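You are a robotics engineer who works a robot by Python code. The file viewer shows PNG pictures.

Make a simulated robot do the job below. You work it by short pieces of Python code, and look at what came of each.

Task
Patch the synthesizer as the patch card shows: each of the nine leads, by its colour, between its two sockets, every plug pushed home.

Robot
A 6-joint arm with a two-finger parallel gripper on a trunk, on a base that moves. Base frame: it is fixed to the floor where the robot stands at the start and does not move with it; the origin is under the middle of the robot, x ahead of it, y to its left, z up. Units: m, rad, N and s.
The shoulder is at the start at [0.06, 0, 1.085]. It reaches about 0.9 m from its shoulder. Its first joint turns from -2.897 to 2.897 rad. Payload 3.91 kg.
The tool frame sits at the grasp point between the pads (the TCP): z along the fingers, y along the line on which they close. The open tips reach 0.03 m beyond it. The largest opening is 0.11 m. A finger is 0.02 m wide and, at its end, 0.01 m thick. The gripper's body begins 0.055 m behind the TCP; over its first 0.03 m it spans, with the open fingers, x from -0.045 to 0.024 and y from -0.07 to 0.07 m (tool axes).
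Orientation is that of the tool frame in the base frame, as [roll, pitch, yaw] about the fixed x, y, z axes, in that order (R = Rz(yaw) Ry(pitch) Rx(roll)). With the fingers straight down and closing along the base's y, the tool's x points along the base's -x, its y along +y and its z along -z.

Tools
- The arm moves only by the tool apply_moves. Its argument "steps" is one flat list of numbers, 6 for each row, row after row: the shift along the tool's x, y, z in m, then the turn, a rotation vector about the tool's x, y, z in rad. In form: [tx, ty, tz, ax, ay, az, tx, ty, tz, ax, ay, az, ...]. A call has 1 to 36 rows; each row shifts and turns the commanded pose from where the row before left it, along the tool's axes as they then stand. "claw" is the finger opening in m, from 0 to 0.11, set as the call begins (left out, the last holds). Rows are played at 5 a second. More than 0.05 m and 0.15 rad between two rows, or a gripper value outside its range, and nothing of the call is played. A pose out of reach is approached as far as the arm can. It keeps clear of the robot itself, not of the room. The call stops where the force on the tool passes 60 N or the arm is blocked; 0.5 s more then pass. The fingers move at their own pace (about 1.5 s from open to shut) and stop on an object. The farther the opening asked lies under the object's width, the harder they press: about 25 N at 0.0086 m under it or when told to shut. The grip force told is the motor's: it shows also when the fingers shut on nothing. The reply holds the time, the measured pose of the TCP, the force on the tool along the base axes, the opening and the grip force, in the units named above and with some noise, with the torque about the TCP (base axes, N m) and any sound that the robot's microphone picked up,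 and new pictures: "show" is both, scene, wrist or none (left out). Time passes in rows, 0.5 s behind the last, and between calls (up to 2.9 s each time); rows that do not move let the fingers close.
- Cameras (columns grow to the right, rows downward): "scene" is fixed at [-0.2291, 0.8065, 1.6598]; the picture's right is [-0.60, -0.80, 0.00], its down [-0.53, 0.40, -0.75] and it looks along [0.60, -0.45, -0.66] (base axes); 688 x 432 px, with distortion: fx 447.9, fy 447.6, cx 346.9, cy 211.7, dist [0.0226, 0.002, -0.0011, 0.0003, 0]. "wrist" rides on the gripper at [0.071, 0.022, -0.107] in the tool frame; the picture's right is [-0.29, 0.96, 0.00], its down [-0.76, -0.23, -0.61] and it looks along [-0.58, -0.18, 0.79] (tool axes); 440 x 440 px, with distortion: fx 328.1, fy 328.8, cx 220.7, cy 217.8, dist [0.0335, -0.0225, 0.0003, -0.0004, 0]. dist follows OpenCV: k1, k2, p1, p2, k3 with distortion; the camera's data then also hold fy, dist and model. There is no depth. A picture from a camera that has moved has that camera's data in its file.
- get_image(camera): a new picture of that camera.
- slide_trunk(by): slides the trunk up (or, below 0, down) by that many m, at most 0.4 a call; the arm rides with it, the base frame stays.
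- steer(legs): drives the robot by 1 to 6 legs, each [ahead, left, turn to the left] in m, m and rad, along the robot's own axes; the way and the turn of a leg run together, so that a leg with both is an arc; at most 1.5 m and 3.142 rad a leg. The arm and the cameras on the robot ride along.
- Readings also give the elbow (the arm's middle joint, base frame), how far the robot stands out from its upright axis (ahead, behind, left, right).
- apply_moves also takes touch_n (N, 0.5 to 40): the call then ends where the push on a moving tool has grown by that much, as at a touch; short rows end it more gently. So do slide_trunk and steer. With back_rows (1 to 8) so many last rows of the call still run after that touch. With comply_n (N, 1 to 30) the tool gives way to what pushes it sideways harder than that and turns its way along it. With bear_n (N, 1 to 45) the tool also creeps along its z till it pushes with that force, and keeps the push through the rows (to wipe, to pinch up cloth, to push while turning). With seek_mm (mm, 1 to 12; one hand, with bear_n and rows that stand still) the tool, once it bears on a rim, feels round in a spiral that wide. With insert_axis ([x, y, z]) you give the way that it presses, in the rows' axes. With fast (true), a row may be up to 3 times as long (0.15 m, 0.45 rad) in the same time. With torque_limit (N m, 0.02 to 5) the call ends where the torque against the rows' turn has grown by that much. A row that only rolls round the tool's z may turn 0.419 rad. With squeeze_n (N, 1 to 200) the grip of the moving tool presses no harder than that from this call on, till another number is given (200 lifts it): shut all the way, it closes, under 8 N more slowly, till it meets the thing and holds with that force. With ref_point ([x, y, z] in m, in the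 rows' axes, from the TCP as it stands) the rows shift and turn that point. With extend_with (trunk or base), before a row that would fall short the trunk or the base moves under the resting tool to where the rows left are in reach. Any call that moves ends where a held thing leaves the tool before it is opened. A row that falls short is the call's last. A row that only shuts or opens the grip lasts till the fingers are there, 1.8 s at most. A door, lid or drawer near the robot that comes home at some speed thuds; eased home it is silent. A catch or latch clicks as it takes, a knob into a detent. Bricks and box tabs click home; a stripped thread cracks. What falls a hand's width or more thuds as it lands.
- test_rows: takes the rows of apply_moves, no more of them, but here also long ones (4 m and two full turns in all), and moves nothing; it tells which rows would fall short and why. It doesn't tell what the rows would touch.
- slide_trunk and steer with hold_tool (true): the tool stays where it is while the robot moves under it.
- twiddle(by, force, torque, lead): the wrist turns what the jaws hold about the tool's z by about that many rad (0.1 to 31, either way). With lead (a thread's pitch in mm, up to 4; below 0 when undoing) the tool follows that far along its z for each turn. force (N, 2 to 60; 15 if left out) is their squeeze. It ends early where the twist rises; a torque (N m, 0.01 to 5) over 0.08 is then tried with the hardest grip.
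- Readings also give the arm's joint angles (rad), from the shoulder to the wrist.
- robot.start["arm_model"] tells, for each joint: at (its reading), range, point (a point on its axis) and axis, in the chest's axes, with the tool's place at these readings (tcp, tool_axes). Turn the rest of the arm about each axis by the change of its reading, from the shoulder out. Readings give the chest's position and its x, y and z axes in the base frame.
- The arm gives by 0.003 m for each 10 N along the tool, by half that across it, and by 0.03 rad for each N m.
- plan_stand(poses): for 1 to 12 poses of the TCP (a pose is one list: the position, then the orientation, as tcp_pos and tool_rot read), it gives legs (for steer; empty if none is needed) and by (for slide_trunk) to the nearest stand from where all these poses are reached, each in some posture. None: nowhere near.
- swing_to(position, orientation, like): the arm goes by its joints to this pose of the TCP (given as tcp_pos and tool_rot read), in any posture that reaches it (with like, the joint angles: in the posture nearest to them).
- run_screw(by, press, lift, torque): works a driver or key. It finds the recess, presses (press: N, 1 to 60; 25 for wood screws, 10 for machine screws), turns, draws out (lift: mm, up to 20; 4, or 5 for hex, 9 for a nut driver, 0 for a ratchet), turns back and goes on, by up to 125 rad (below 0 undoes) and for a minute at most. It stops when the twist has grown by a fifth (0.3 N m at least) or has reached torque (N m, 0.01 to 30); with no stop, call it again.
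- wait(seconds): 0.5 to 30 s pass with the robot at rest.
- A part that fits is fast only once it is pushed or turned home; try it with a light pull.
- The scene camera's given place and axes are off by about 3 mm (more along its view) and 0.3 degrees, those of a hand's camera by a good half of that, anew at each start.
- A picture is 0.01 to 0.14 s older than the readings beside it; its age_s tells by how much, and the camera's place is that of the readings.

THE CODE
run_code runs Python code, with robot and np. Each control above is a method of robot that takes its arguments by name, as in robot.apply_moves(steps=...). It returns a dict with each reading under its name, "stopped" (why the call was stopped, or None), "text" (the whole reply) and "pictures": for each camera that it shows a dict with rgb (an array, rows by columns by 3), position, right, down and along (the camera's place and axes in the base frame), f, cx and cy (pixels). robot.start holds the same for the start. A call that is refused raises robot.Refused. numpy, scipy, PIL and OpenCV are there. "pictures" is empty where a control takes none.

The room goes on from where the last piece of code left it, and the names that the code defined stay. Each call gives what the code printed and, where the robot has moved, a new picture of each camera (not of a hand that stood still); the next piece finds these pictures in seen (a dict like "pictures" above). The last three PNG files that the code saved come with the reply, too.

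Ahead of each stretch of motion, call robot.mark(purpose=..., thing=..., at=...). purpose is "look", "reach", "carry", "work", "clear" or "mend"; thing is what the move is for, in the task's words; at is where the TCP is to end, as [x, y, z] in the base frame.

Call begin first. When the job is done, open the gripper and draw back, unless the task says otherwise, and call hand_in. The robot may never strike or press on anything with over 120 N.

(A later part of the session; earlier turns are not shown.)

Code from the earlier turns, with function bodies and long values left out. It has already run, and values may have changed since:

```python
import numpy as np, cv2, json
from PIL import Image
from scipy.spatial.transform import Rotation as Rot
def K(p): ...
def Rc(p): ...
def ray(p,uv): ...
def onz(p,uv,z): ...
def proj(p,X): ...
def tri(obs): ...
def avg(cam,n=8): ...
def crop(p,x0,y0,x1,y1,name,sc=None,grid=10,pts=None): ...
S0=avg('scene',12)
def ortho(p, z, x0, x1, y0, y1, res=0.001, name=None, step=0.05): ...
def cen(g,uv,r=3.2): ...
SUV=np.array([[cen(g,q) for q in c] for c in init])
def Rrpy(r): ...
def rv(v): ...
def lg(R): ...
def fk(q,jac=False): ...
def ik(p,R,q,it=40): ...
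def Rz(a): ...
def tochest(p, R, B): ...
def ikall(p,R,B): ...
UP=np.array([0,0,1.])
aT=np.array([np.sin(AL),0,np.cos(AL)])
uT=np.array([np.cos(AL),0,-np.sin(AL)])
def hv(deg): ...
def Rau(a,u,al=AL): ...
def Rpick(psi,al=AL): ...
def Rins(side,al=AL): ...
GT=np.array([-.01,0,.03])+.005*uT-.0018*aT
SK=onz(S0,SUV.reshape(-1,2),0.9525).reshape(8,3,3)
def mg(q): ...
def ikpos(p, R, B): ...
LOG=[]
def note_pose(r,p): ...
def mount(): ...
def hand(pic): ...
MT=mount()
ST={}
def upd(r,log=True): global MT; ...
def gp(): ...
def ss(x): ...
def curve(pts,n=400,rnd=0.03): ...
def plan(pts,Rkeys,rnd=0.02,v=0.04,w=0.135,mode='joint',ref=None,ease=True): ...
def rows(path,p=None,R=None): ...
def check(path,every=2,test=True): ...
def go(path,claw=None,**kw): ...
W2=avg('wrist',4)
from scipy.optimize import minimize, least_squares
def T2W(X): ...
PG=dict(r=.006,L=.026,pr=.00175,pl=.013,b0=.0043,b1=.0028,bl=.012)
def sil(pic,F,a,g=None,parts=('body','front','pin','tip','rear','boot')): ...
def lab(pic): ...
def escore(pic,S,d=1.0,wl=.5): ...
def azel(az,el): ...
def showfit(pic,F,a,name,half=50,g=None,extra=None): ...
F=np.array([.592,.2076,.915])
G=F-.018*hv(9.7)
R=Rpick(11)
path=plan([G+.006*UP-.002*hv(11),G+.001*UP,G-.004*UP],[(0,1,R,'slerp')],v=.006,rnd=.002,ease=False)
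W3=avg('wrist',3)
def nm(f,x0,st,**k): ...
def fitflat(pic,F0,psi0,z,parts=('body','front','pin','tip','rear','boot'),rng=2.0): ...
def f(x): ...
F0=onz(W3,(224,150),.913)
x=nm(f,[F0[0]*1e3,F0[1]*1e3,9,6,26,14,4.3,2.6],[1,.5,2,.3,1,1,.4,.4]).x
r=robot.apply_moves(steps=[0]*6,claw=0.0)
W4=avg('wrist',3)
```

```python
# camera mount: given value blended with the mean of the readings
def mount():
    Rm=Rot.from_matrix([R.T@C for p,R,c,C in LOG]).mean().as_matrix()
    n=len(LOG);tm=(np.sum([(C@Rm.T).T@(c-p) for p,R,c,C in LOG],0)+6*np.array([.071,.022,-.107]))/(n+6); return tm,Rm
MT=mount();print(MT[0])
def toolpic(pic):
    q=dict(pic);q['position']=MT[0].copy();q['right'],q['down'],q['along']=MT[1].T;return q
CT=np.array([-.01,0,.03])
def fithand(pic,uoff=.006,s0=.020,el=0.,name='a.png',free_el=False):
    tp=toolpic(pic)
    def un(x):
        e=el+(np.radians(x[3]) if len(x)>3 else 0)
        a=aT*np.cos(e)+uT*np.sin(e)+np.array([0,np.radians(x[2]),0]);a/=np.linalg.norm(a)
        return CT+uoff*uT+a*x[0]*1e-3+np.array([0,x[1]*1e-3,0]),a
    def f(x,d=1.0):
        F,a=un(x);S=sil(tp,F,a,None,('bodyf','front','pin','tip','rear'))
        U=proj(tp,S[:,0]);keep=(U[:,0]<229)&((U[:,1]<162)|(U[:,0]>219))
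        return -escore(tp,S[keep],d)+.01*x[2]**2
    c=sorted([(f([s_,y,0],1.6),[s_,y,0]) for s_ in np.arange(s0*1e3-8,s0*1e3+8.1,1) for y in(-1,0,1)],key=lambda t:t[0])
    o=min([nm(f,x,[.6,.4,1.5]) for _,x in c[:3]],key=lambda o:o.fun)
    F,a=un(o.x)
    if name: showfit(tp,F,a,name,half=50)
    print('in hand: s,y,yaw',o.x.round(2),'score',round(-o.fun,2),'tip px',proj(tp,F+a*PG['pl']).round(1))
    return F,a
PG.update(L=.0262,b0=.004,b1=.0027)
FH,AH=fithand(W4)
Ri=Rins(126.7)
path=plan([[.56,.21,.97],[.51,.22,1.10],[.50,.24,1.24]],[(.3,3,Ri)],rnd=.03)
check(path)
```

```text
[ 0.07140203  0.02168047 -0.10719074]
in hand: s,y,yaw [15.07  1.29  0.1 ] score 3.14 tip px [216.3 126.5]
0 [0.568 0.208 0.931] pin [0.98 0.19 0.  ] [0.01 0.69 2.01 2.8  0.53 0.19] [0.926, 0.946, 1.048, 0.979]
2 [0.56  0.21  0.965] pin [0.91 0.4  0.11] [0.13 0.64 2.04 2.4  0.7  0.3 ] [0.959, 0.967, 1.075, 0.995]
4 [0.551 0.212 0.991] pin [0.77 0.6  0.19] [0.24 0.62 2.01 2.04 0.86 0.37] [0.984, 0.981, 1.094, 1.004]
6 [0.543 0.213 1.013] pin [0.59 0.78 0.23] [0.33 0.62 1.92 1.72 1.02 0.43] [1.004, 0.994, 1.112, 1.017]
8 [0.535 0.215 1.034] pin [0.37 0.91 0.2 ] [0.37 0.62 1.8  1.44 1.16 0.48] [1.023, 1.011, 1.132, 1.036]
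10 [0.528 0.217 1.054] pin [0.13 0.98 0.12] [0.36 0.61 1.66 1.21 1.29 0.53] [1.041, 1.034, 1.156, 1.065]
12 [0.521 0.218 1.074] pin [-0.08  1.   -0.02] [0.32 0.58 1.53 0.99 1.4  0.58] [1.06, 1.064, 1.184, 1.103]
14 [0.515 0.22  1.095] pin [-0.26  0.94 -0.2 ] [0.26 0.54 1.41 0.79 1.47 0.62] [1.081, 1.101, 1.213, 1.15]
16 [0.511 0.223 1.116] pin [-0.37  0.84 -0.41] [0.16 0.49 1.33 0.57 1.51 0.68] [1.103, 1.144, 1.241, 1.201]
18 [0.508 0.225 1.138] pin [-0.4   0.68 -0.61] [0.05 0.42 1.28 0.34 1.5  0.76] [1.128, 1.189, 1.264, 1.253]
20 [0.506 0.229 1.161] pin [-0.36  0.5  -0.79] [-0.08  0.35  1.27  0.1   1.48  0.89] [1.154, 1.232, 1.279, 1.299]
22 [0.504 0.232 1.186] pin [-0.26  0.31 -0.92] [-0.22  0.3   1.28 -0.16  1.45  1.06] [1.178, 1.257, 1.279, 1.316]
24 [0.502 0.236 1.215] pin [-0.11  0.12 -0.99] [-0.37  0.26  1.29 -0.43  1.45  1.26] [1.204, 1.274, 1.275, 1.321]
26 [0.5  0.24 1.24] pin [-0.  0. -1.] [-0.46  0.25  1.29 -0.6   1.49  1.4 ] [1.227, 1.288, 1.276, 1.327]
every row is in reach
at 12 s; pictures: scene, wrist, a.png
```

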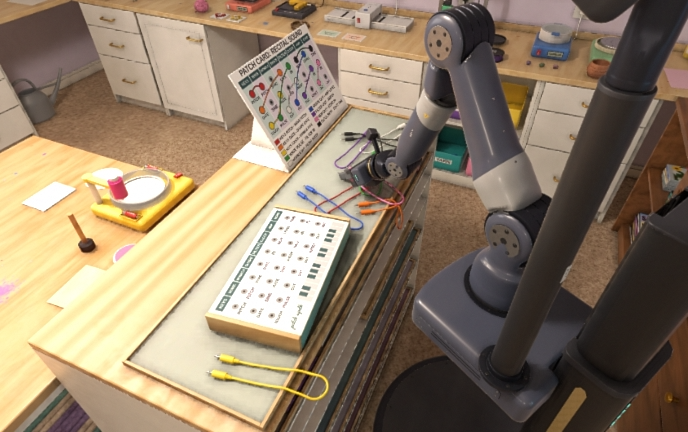

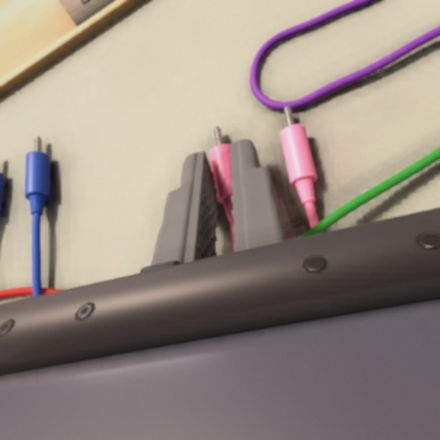

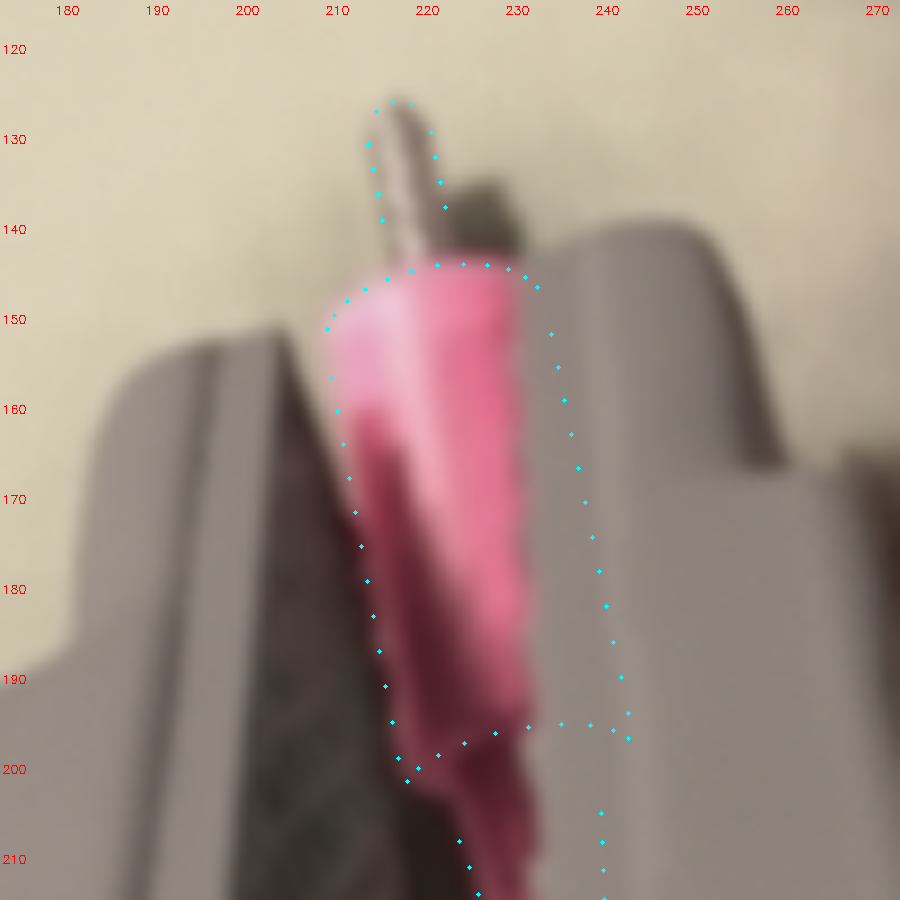

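```python
robot.mark(purpose='carry',thing='pink lead, first plug',at=list(SK[7,1]+.018*UP-Ri@GT))
r=go(path)
W5=avg('wrist',3);S5=avg('scene',4)
crop(S5,290,40,470,250,'a.png',sc=5,grid=10)
fithand(W5,name='b.png')
```

```text
t 18.2 stopped None err mm [ 0.5 -1.1  2. ] rot [-0.003 -0.003  0.   ] F [0.5, -0.3, -0.3] w 0.0111 25.1 q [-0.456  0.246  1.29  -0.604  1.491  1.4  ] chest 1.0844 []
in hand: s,y,yaw [15.08  0.83  1.68] score 3.48 tip px [216.9 126.4]
at 18 s; pictures: scene, wrist, a.png, b.png
```

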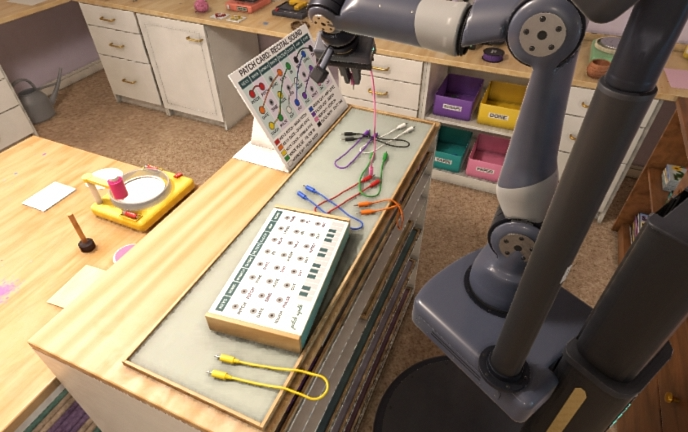

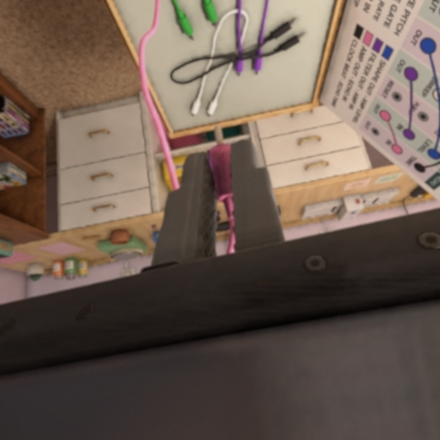

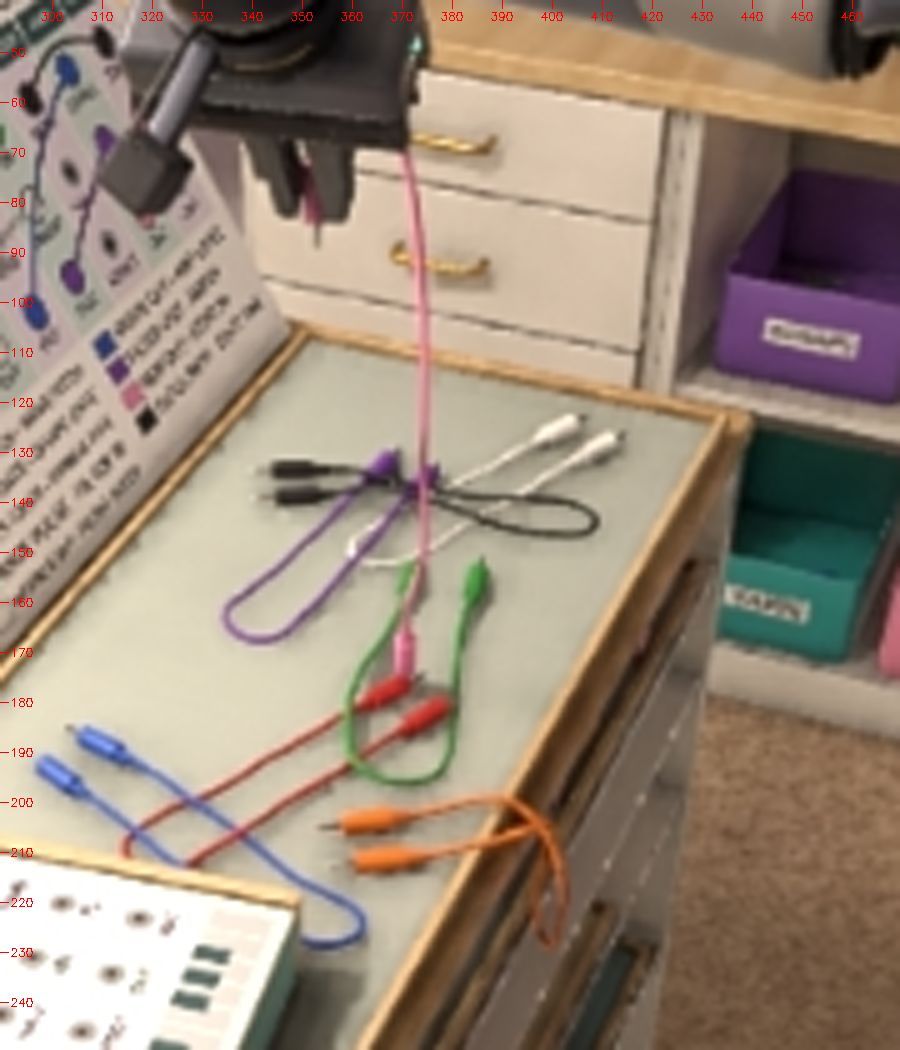

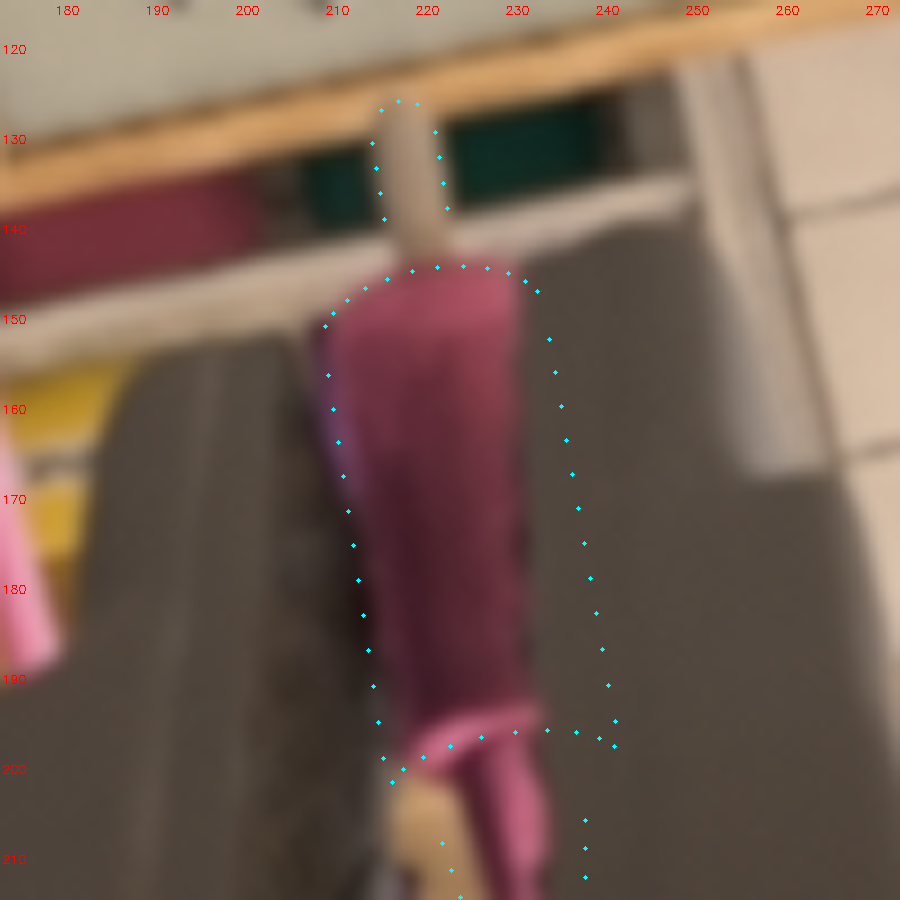

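```python
def match(pa,ua,pb,polyb):
    P=curve([list(u)+[0] for u in polyb],n=300,rnd=0)[0][:,:2];best=None
    for u in P:
        X,e=tri([(pa,ua),(pb,u)]);d=np.linalg.norm(e[0])+np.linalg.norm(e[1])
        if best is None or d<best[0]: best=(d,X,u)
    return best
poly=[(371,70),(373.5,90),(374.5,110),(374.5,135),(374,152),(371,163),(370.5,176)]
for u in[(177,187),(160,135),(146,90),(142,48),(155,25),(158,2)]:
    d,X,v=match(W5,u,S5,poly);print(u,X.round(3),v.round(0),round(d,1))
for z in(.92,.93,.94,.95,.96): print(z,onz(S5,(370.5,170.5),z).round(3))
print(gp())
crop(S5,350,140,395,195,'a.png',sc=18,grid=5)
Image.fromarray(cv2.resize(np.rot90(W5['rgb'][0:220,300:440],-1),None,fx=5,fy=5,interpolation=cv2.INTER_CUBIC)).save('b.png')
```

```text
(177, 187) [0.494 0.19  1.22 ] [372.  79.] 0.4
(160, 135) [0.488 0.187 1.182] [374.  96.] 0.2
(146, 90) [0.482 0.188 1.149] [374. 110.] 0.1
(142, 48) [0.484 0.185 1.109] [374. 124.] 0.1
(155, 25) [0.503 0.167 1.062] [374. 135.] 0.0
(158, 2) [0.511 0.158 1.022] [374. 146.] 0.1
0.92 [0.541 0.142 0.92 ]
0.93 [0.531 0.151 0.93 ]
0.94 [0.521 0.159 0.94 ]
0.95 [0.51  0.168 0.95 ]
0.96 [0.5   0.177 0.96 ]
[0.50052707 0.23882981 1.24210028]
at 18 s; pictures: a.png, b.png
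```

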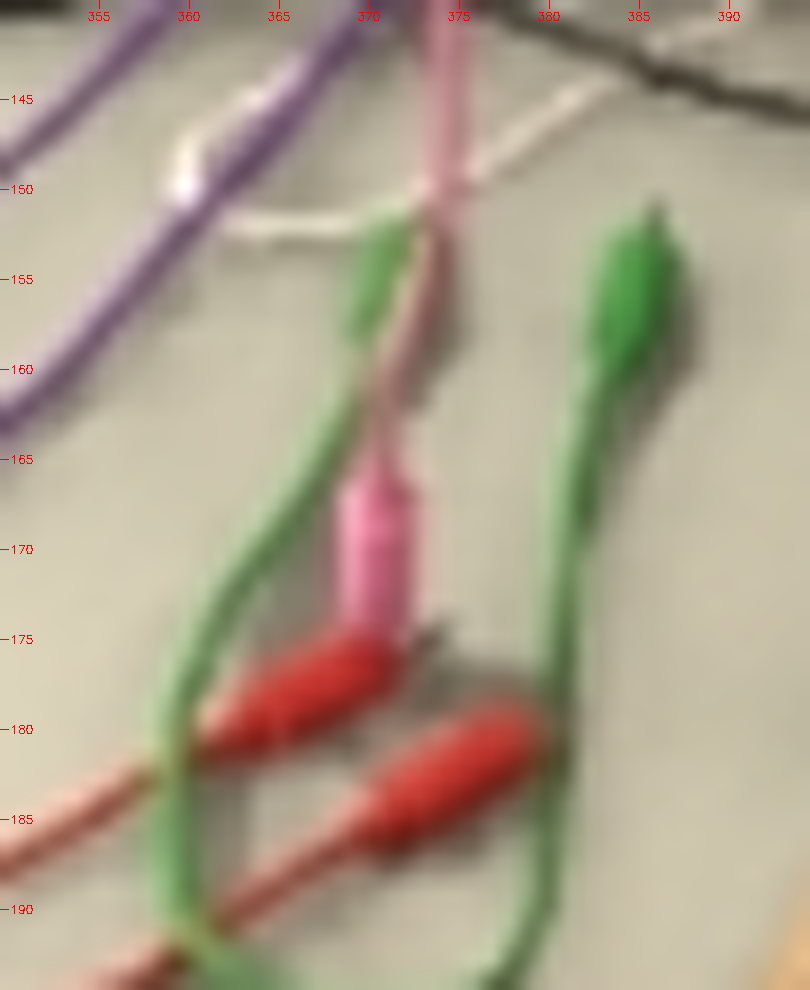

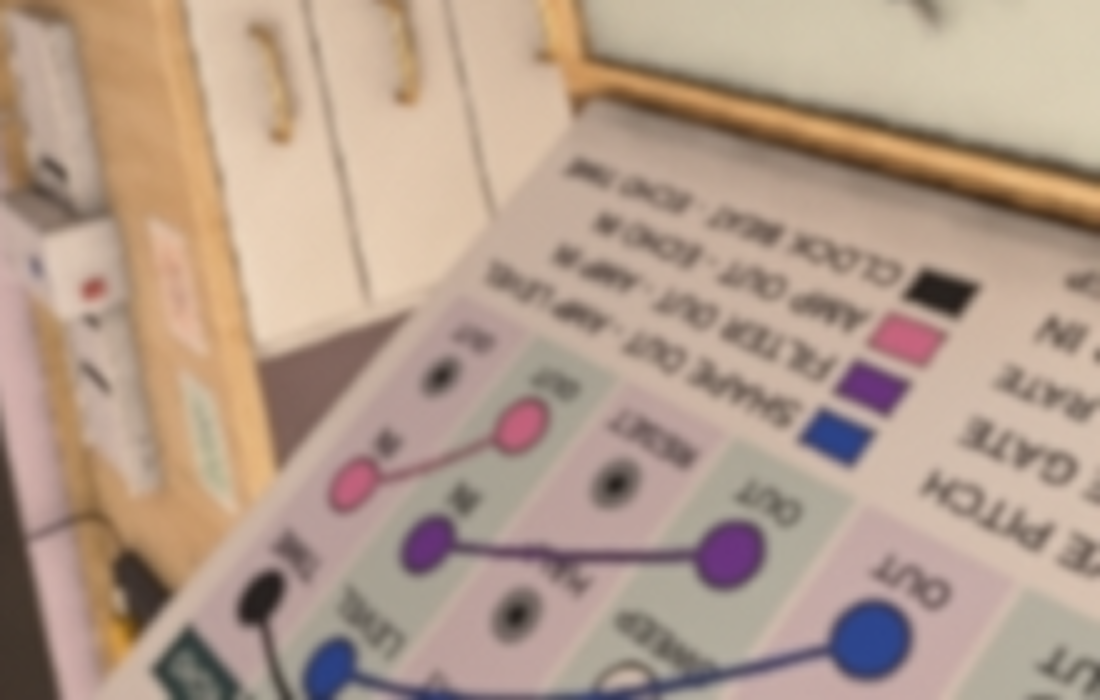

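```python
ZP=.951
SK=onz(S0,SUV.reshape(-1,2),0.9525).reshape(8,3,3);SK[...,2]=ZP
tipT=FH+PG['pl']*AH
end=SK[7,1]+.012*UP+Ri@(GT-tipT)
path=plan([[.56,.28,1.265],[.645,.312,1.245],[.635,.32,1.215],[.51,.39,1.09],end+.025*UP,end],[(0,1,Ri,'slerp')],v=.026,rnd=.015)
check(path,every=4)
r=go(path)
W6=avg('wrist',4);S6=avg('scene',4)
crop(S6,250,120,420,290,'a.png',sc=6,grid=10)
crop(W6,80,0,360,200,'b.png',sc=4,grid=20,pts=proj(W6,SK[6:].reshape(-1,3)))
```

```text
0 [0.51  0.246 1.246] pin [ 0. -0. -1.] [-0.46  0.28  1.24 -0.6   1.51  1.39] [1.233, 1.294, 1.282, 1.332]
4 [0.596 0.293 1.257] pin [ 0. -0. -1.] [-0.47  0.57  0.81 -0.6   1.63  1.32] [1.243, 1.305, 1.293, 1.343]
8 [0.619 0.329 1.199] pin [ 0. -0. -1.] [-0.51  0.68  0.81 -0.6   1.56  1.41] [1.186, 1.247, 1.235, 1.286]
12 [0.553 0.366 1.133] pin [ 0. -0. -1.] [-0.64  0.6   1.13 -0.62  1.43  1.66] [1.119, 1.181, 1.169, 1.219]
16 [0.488 0.402 1.064] pin [ 0. -0. -1.] [-0.77  0.6   1.35 -0.62  1.33  1.9 ] [1.05, 1.112, 1.1, 1.15]
20 [0.451 0.422 0.994] pin [ 0. -0. -1.] [-0.86  0.68  1.47 -0.64  1.22  2.08] [0.98, 1.042, 1.03, 1.08]
every row is in reach
t 23.7 stopped None err mm [ 1.9  1.7 -2.7] rot [-0.004 -0.003  0.001] F [-0.4, -0.2, 0.7] w 0.0111 24.7 q [-0.86   0.691  1.456 -0.642  1.222  2.084] chest 1.0841 []
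at 24 s; pictures: scene, wrist, a.png, b.png
```

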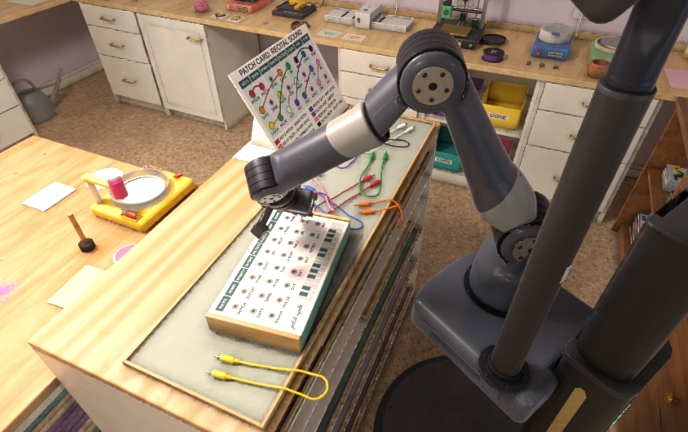

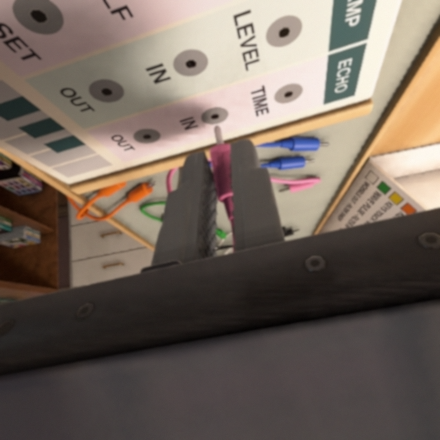

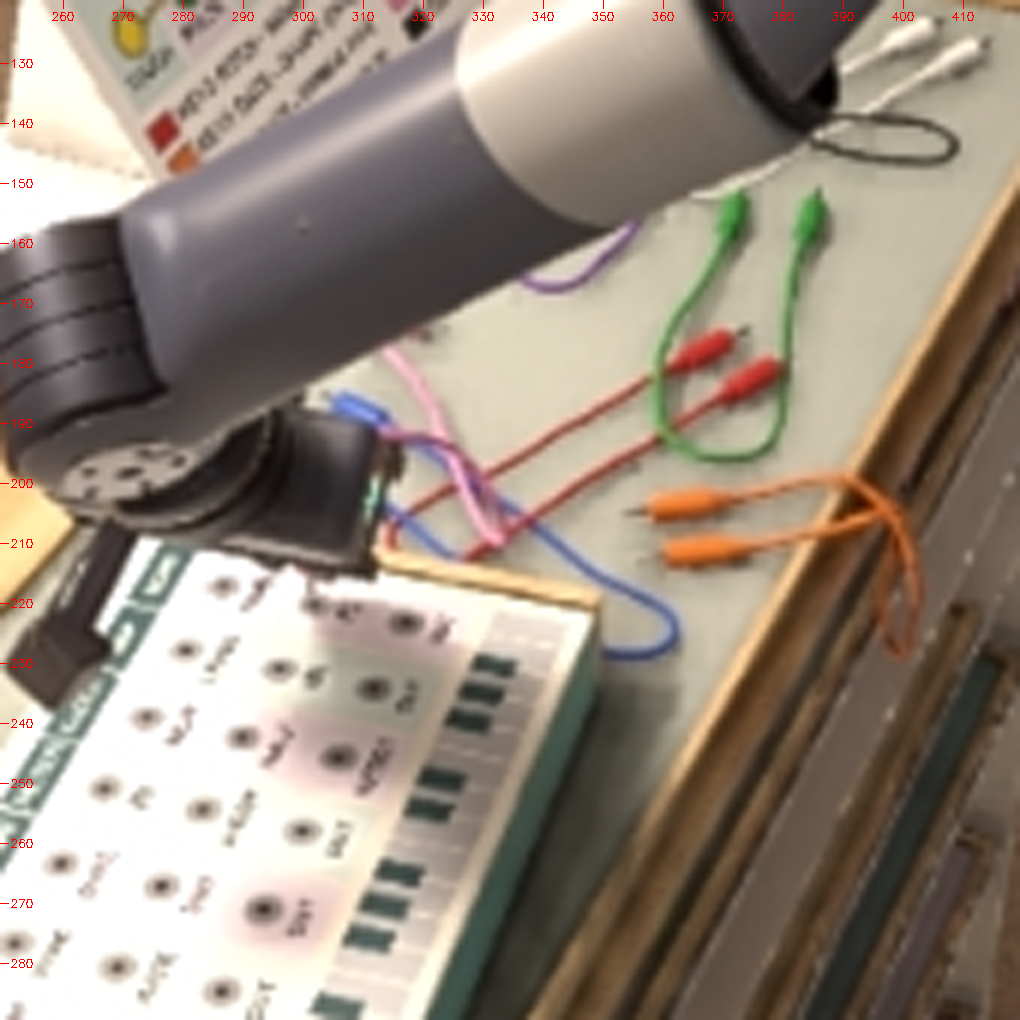

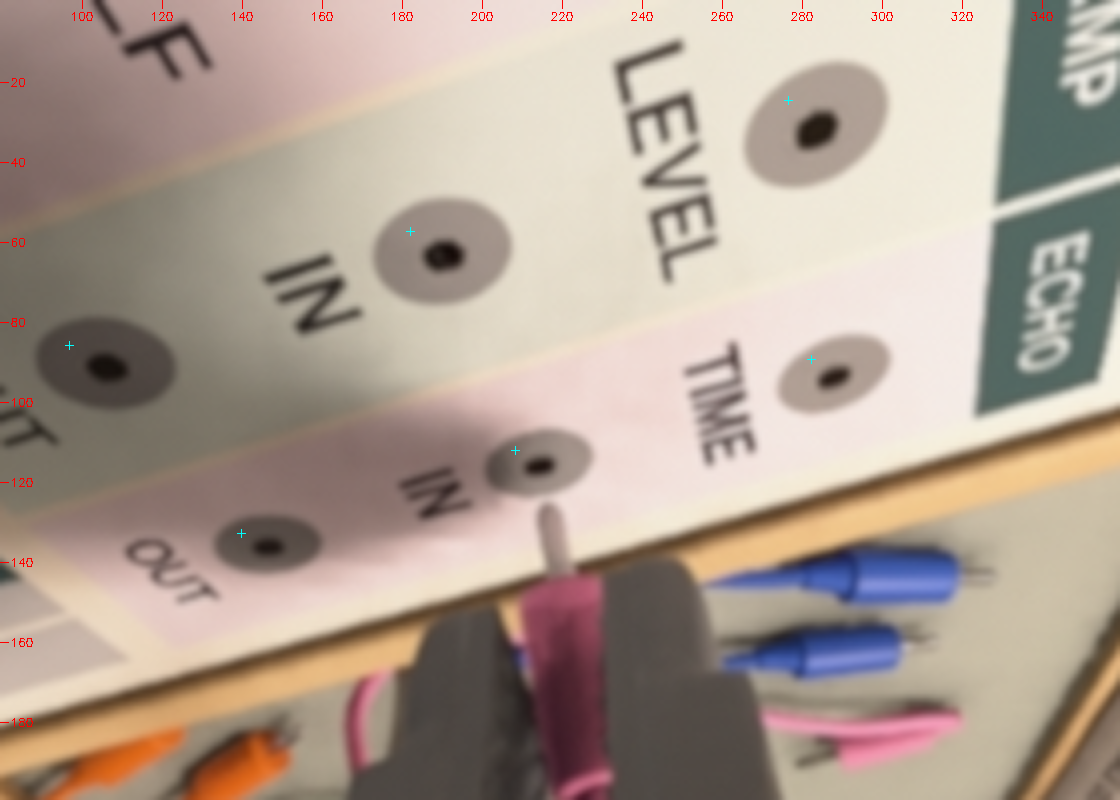

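```python
PITCH=.038;YAW=np.radians(-53.26)
EC=np.array([np.cos(YAW),np.sin(YAW),0]);ER=np.array([np.sin(YAW),-np.cos(YAW),0]);EB=-ER   # EC right, ER to the front
O=SK.reshape(-1,3).mean(0)-3.5*PITCH*EC-PITCH*ER
def sock(c,r): return O+PITCH*(c*EC+r*ER)
USED=set()
def holes(pic,off=np.zeros(3),rad=.006,skip=()):
    g=cv2.cvtColor(pic['rgb'],cv2.COLOR_RGB2GRAY).astype(np.float32);out={}
    n=41;ax=np.linspace(-.010,.010,n*2-1);A,Bq=np.meshgrid(ax,ax,indexing='ij');px=ax[1]-ax[0]
    for c in range(8):
      for r_ in range(3):
        if (c,r_) in USED or (c,r_) in skip: continue
        C=sock(c,r_)+off
        if (C-pic['position'])@pic['along']<.05: continue
        v=(C-pic['position'])@Rc(pic)
        if max(abs(v[0]),abs(v[1]))/v[2]>.68: continue
        uv=proj(pic,C)
        if not(6<uv[0]<434 and 6<uv[1]<300-uv[0]*.2-8): continue
        U=proj(pic,C+A.reshape(-1,1)*EC+Bq.reshape(-1,1)*ER).reshape(A.shape+(2,)).astype(np.float32)
        P=cv2.remap(g,U[...,0],U[...,1],cv2.INTER_LINEAR,borderMode=cv2.BORDER_REPLICATE)
        Lg=np.log(P+8);D=cv2.GaussianBlur(Lg,(0,0),.0035/px)-cv2.GaussianBlur(Lg,(0,0),.0010/px)
        D[np.hypot(A,Bq)>rad]=-9;i,j=np.unravel_index(D.argmax(),D.shape);a,b=A[i,j],Bq[i,j]
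        for it in range(4):
            d=np.hypot(A-a,Bq-b);ring=P[(d>.0035)&(d<.0052)];bg=np.median(ring)
            w=np.clip(bg*.85-P,0,None)*(d<.0033)
            if w.sum()<=0: break
            a,b=(w*A).sum()/w.sum(),(w*Bq).sum()/w.sum()
        core=P[d<.001].mean();q=(np.percentile(ring,92)-np.percentile(ring,8))/bg
        if w.sum()>0 and core<.62*bg and q<.45: out[(c,r_)]=(proj(pic,C+a*EC+b*ER),round(core/bg,2),round(q,2))
    return out
def regrid(pic,skip=(),srot=.003,name=None,quiet=False,off=None):
    """returns the picture with its pose corrected to the panel's frame"""
    h=holes(pic,np.zeros(3) if off is None else off,skip=skip);ks=list(h)
    def cor(x):
        q={k:v for k,v in pic.items()};q['position']=np.array(pic['position'])+x[:3];q['right'],q['down'],q['along']=(rv(x[3:])@Rc(pic)).T;return q
    for it in range(3):
        X=np.array([sock(*k) for k in ks]);U=np.array([h[k][0] for k in ks])
        f=lambda x:np.r_[((proj(cor(x),X)-U)/.3).ravel(),x[:3]/SPOS,x[3:]/srot]
        o=least_squares(f,np.zeros(6),loss='soft_l1',x_scale=1e-3);e=np.linalg.norm((proj(cor(o.x),X)-U).reshape(-1,2),axis=1)
        if e.max()<1.2 or len(ks)<=2: break
        ks.pop(int(e.argmax()))
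    if not quiet: print('grid',dict(zip(ks,e.round(2).tolist())),'shift mm',(o.x[:3]*1e3).round(2),'rot',o.x[3:].round(4))
    return cor(o.x),o.x
SPOS=.01
P6,x6=regrid(W6)
print(regrid(W6,srot=.1)[1])
FH,AH=fithand(W6,name='b.png');tipT=FH+PG['pl']*AH
def tipoff(P,c,r_,tipT):
    p,R=hand(P);t=p+R@tipT;d=t-sock(c,r_);print('tip - socket (right,front,up) mm',np.round([d@EC*1e3,d@ER*1e3,d[2]*1e3],2),'axis',np.round([R@AH@EC,R@AH@ER],3));return d
d=tipoff(P6,7,1,tipT)
crop(W6,0,0,360,200,'a.png',sc=3,grid=20,pts=proj(P6,[sock(c,r_) for c in(5,6,7) for r_ in range(3)]))
```

```text
grid {(6, 0): 0.08, (6, 1): 0.03, (6, 2): 0.16, (7, 0): 0.07, (7, 1): 0.38, (7, 2): 0.23} shift mm [-3.77  1.53 -1.23] rot [-0.0013 -0.0006 -0.0002]
grid {(6, 0): 0.08, (6, 1): 0.04, (6, 2): 0.11, (7, 0): 0.09, (7, 1): 0.38, (7, 2): 0.15} shift mm [-3.81  1.73 -1.57] rot [-0.0035 -0.0016 -0.0005]
[-0.00380679  0.00173256 -0.00156559 -0.00351726 -0.00159977 -0.00052452]
in hand: s,y,yaw [15.19  1.57 -0.62] score 3.45 tip px [216.1 126.5]
tip - socket (right,front,up) mm [-3.16 -0.29  8.3 ] axis [0.006 0.011]
at 24 s; pictures: b.png, a.png
```

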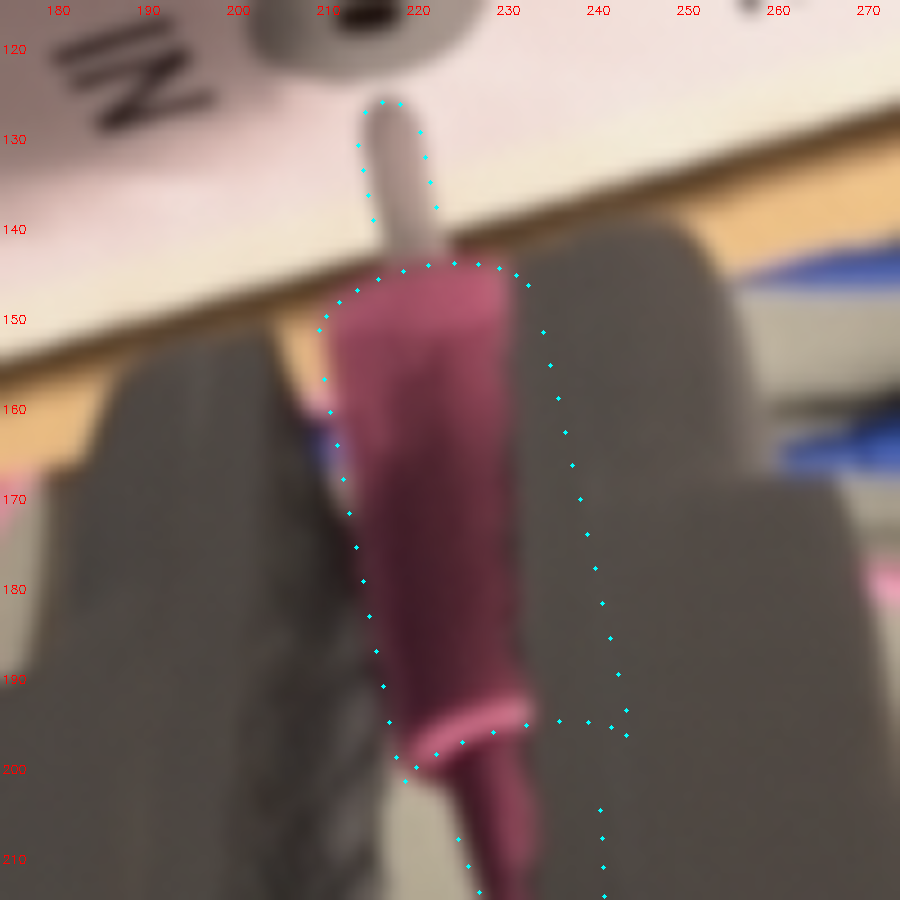

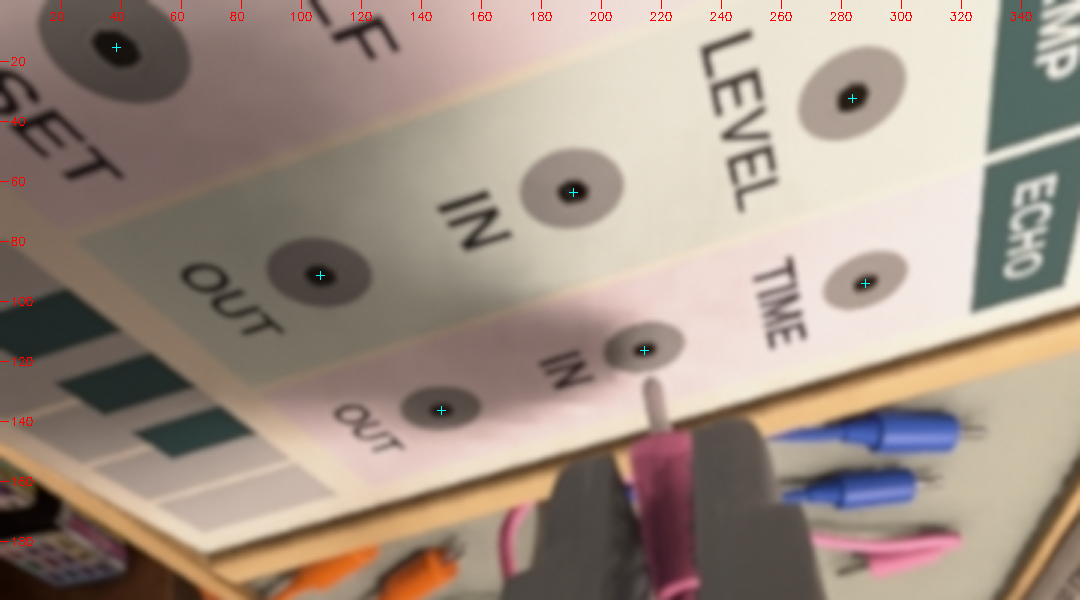

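```python
def rel(ds,claw=None,**kw):
    R=ST['R'];st=[]
    for d in ds: st+=[float(x) for x in R.T@np.array(d)]+[0.,0.,0.]
    a=dict(steps=st,**kw)
    if claw is not None:a['claw']=claw
    p=ST['p'].copy();r=robot.apply_moves(**a);upd(r)
    print('t',r['time_s'],'stopped',r['stopped'],'moved mm',((ST['p']-p)*1e3).round(1),'F',r['contact_force'],r.get('mean force'),'w',r['width'],r['finger_force'],[l for l in r['text'].split('\n')[1:] if not l.startswith(('tcp_pos','tool_rot','contact_force','mean force','moment','width','finger_force','joint','elbow','trunk','robot x','stands','chest','stopped'))])
    return r
robot.mark(purpose='work',thing='pink plug into ECHO IN',at=list(ST['p']-d-.0138*UP))
lat=-d*[1,1,0]
r=rel([lat*.7-.002*UP,lat*.3-.002*UP,-.002*UP]+[-.0012*UP]*6+[-.002*UP]*2,touch_n=4)
W7=avg('wrist',3);P7,x7=regrid(W7,skip=[(7,1)]);d=tipoff(P7,7,1,tipT)
crop(W7,170,90,270,210,'a.png',sc=9,grid=10,pts=proj(P7,[sock(7,1)]))
```

```text
t 26.2 stopped stopped in row 10: the force on the tool changed by as much as was asked; the commanded pose now lies on the row's line, as far along as the tool got moved mm [  1.3  -0.7 -11. ] F [2.0, 2.0, -1.3] None w 0.0111 24.7 []
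grid {(5, 2): 0.08, (6, 0): 0.08, (6, 1): 0.05, (6, 2): 0.13, (7, 0): 0.04, (7, 2): 0.23} shift mm [-4.6   1.14 -1.93] rot [-0.0019 -0.0014 -0.002 ]
tip - socket (right,front,up) mm [-2.02  0.11 -3.29] axis [0.005 0.008]
at 26 s; pictures: scene, wrist, a.png
```

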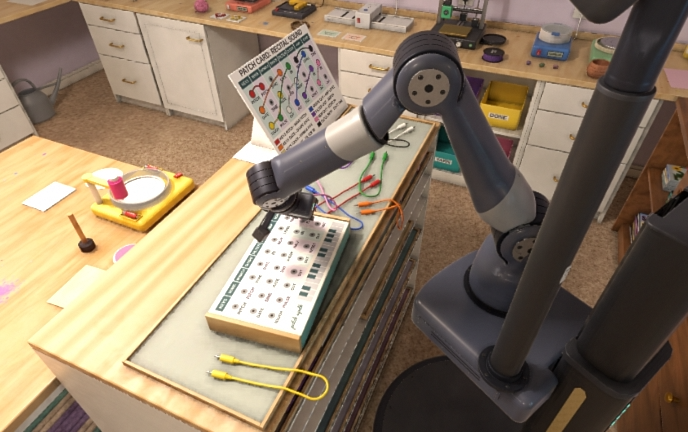

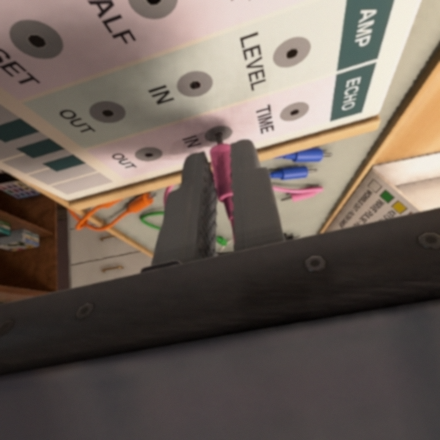

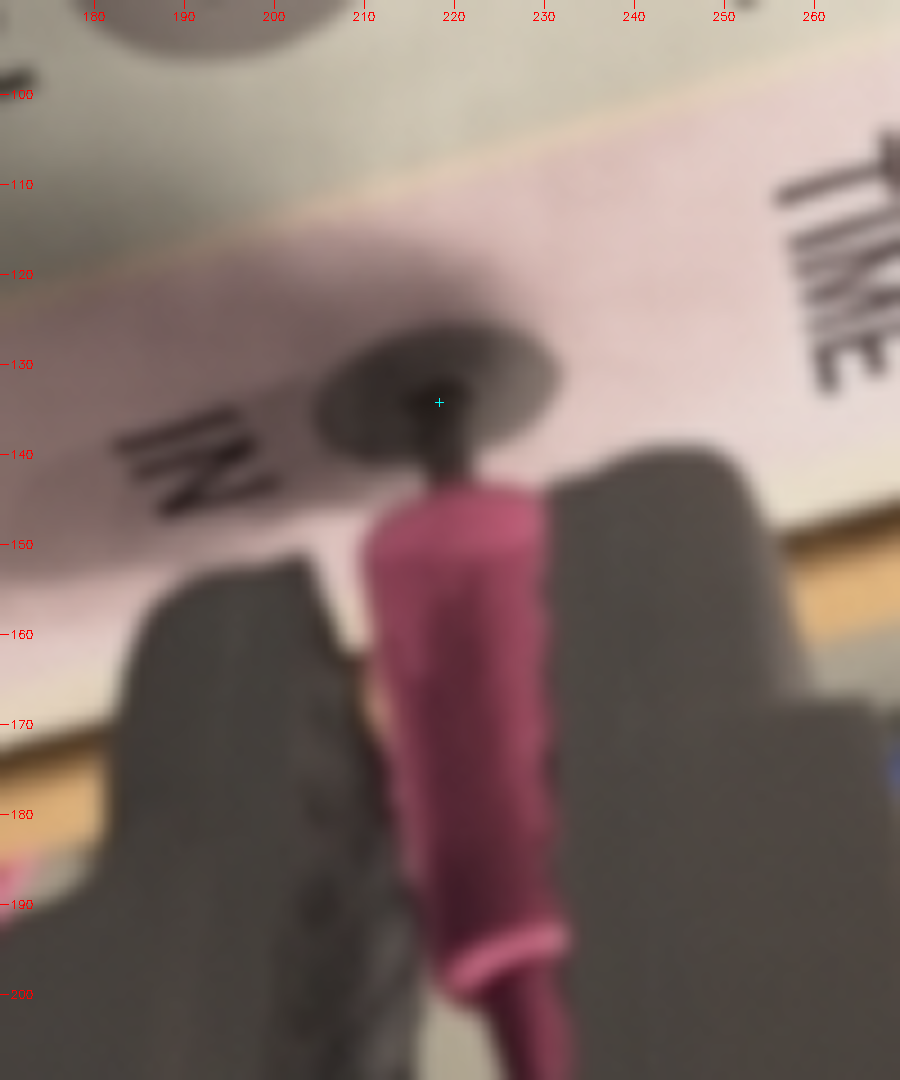

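```python
r=rel([-.002*UP+.0003*EB]+[-.002*UP]*3+[-.001*UP]*7,touch_n=14)
W8=avg('wrist',3);P8,x8=regrid(W8,skip=[(7,1)]);d=tipoff(P8,7,1,tipT)
crop(W8,170,100,270,220,'a.png',sc=9,grid=10,pts=proj(P8,[sock(7,1)]))
print(r['text'])
```

```text
t 29.1 stopped stopped in row 11: the force on the tool changed by as much as was asked; the commanded pose now lies on the row's line, as far along as the tool got moved mm [-0.1 -0.9 -9.8] F [2.0, 0.9, 2.2] None w 0.0111 25.1 ['heard: snap']
grid {(5, 1): 0.07, (5, 2): 0.03, (6, 0): 0.05, (6, 1): 0.04, (6, 2): 0.09, (7, 0): 0.1, (7, 2): 0.09} shift mm [-4.85  2.07 -1.21] rot [-0.0023 -0.0007 -0.0008]
tip - socket (right,front,up) mm [-2.010e+00  1.000e-02 -1.223e+01] axis [0.01  0.004]
time_s: 29.1
tcp_pos: [0.4418, 0.4378, 0.9887]
tool_rot: [3.13, 0.618, 2.212]
contact_force: [2.0, 0.9, 2.2]
moment: [-0.01, -0.13, 0.04]
width: 0.0111
finger_force: 25.1
joint angles: [-0.86, 0.721, 0.0, 1.48, -0.665, 1.171, 2.124]
elbow: [0.1995, 0.3395, 1.3788]
joints allow a turn about the tool's z of: [0.873, -5.061]
trunk travel left (down, up): [-0.525, 0.065]
robot x, y, heading: [-0.0016, 0.1773, -0.01]
stands out: [0.478, 0.296, 0.419, 0.296]
chest position: [0.0009, 0.1763, 1.084]
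chest axes: [[1.0, -0.0016, -0.0006], [0.0016, 1.0, -0.0014], [0.0006, 0.0014, 1.0]]
heard: snap
stopped in row 11: the force on the tool changed by as much as was asked; the commanded pose now lies on the row's line, as far along as the tool got
at 29 s; pictures: scene, wrist, a.png
```

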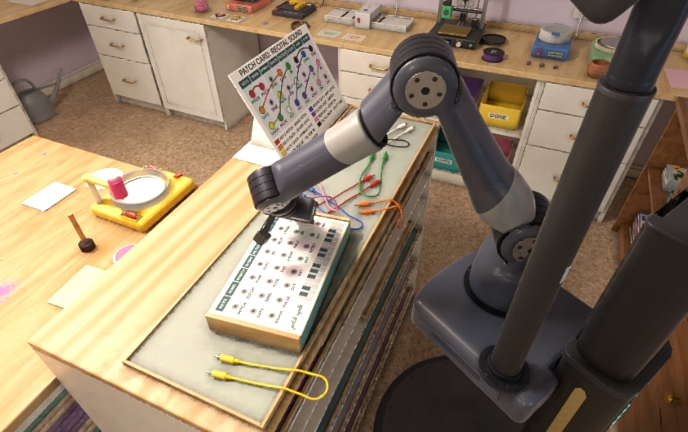

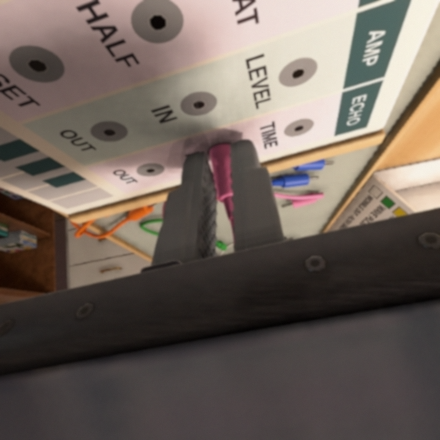

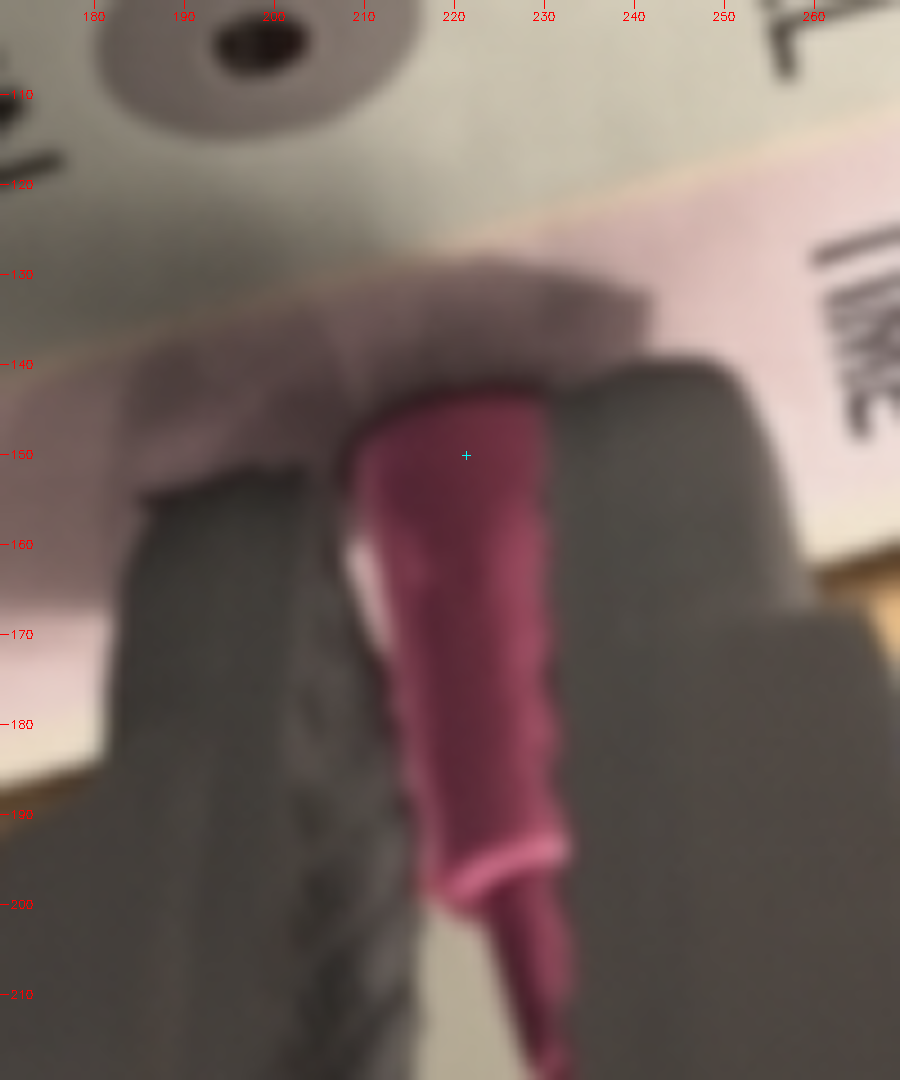

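```python
O=O-np.mean([x6[:3],x7[:3],x8[:3]],0);print(O)
for uo in(.006,.005,.004,.003):
    FH,AH=fithand(W6,uoff=uo,name=None);P,_=regrid(W8,skip=[(7,1)],quiet=True);tipoff(P,7,1,FH+PG['pl']*AH)
USED.add((7,1))
crop(W6,240,130,340,210,'a.png',sc=11,grid=10)
S8=avg('scene',4);crop(S8,280,160,370,230,'b.png',sc=11,grid=10)
for u in[(279,190),(290,188),(312,184)]: print(onz(W6,u,.913).round(3))
crop(W8,130,150,340,270,'c.png',sc=5,grid=10)
```

```text
[0.32752857 0.65809525 0.9524565 ]
in hand: s,y,yaw [15.28  1.63 -0.63] score 3.45 tip px [216.1 126.5]
tip - socket (right,front,up) mm [ -2.02  -0.04 -12.33] axis [0.01  0.004]
in hand: s,y,yaw [15.96  1.24  0.19] score 3.43 tip px [216.4 126.4]
tip - socket (right,front,up) mm [ -1.01  -0.08 -13.  ] axis [ 0.01 -0.01]
in hand: s,y,yaw [17.07  1.16  0.07] score 3.48 tip px [216.3 125.7]
tip - socket (right,front,up) mm [  0.     0.05 -14.1 ] axis [ 0.01  -0.008]
in hand: s,y,yaw [17.65  1.01  0.08] score 3.53 tip px [216.3 125.9]
tip - socket (right,front,up) mm [  1.01   0.19 -14.67] axis [ 0.01  -0.008]
[0.613 0.255 0.913]
[0.625 0.261 0.913]
[0.649 0.272 0.913]
at 29 s; pictures: a.png, b.png, c.png
```

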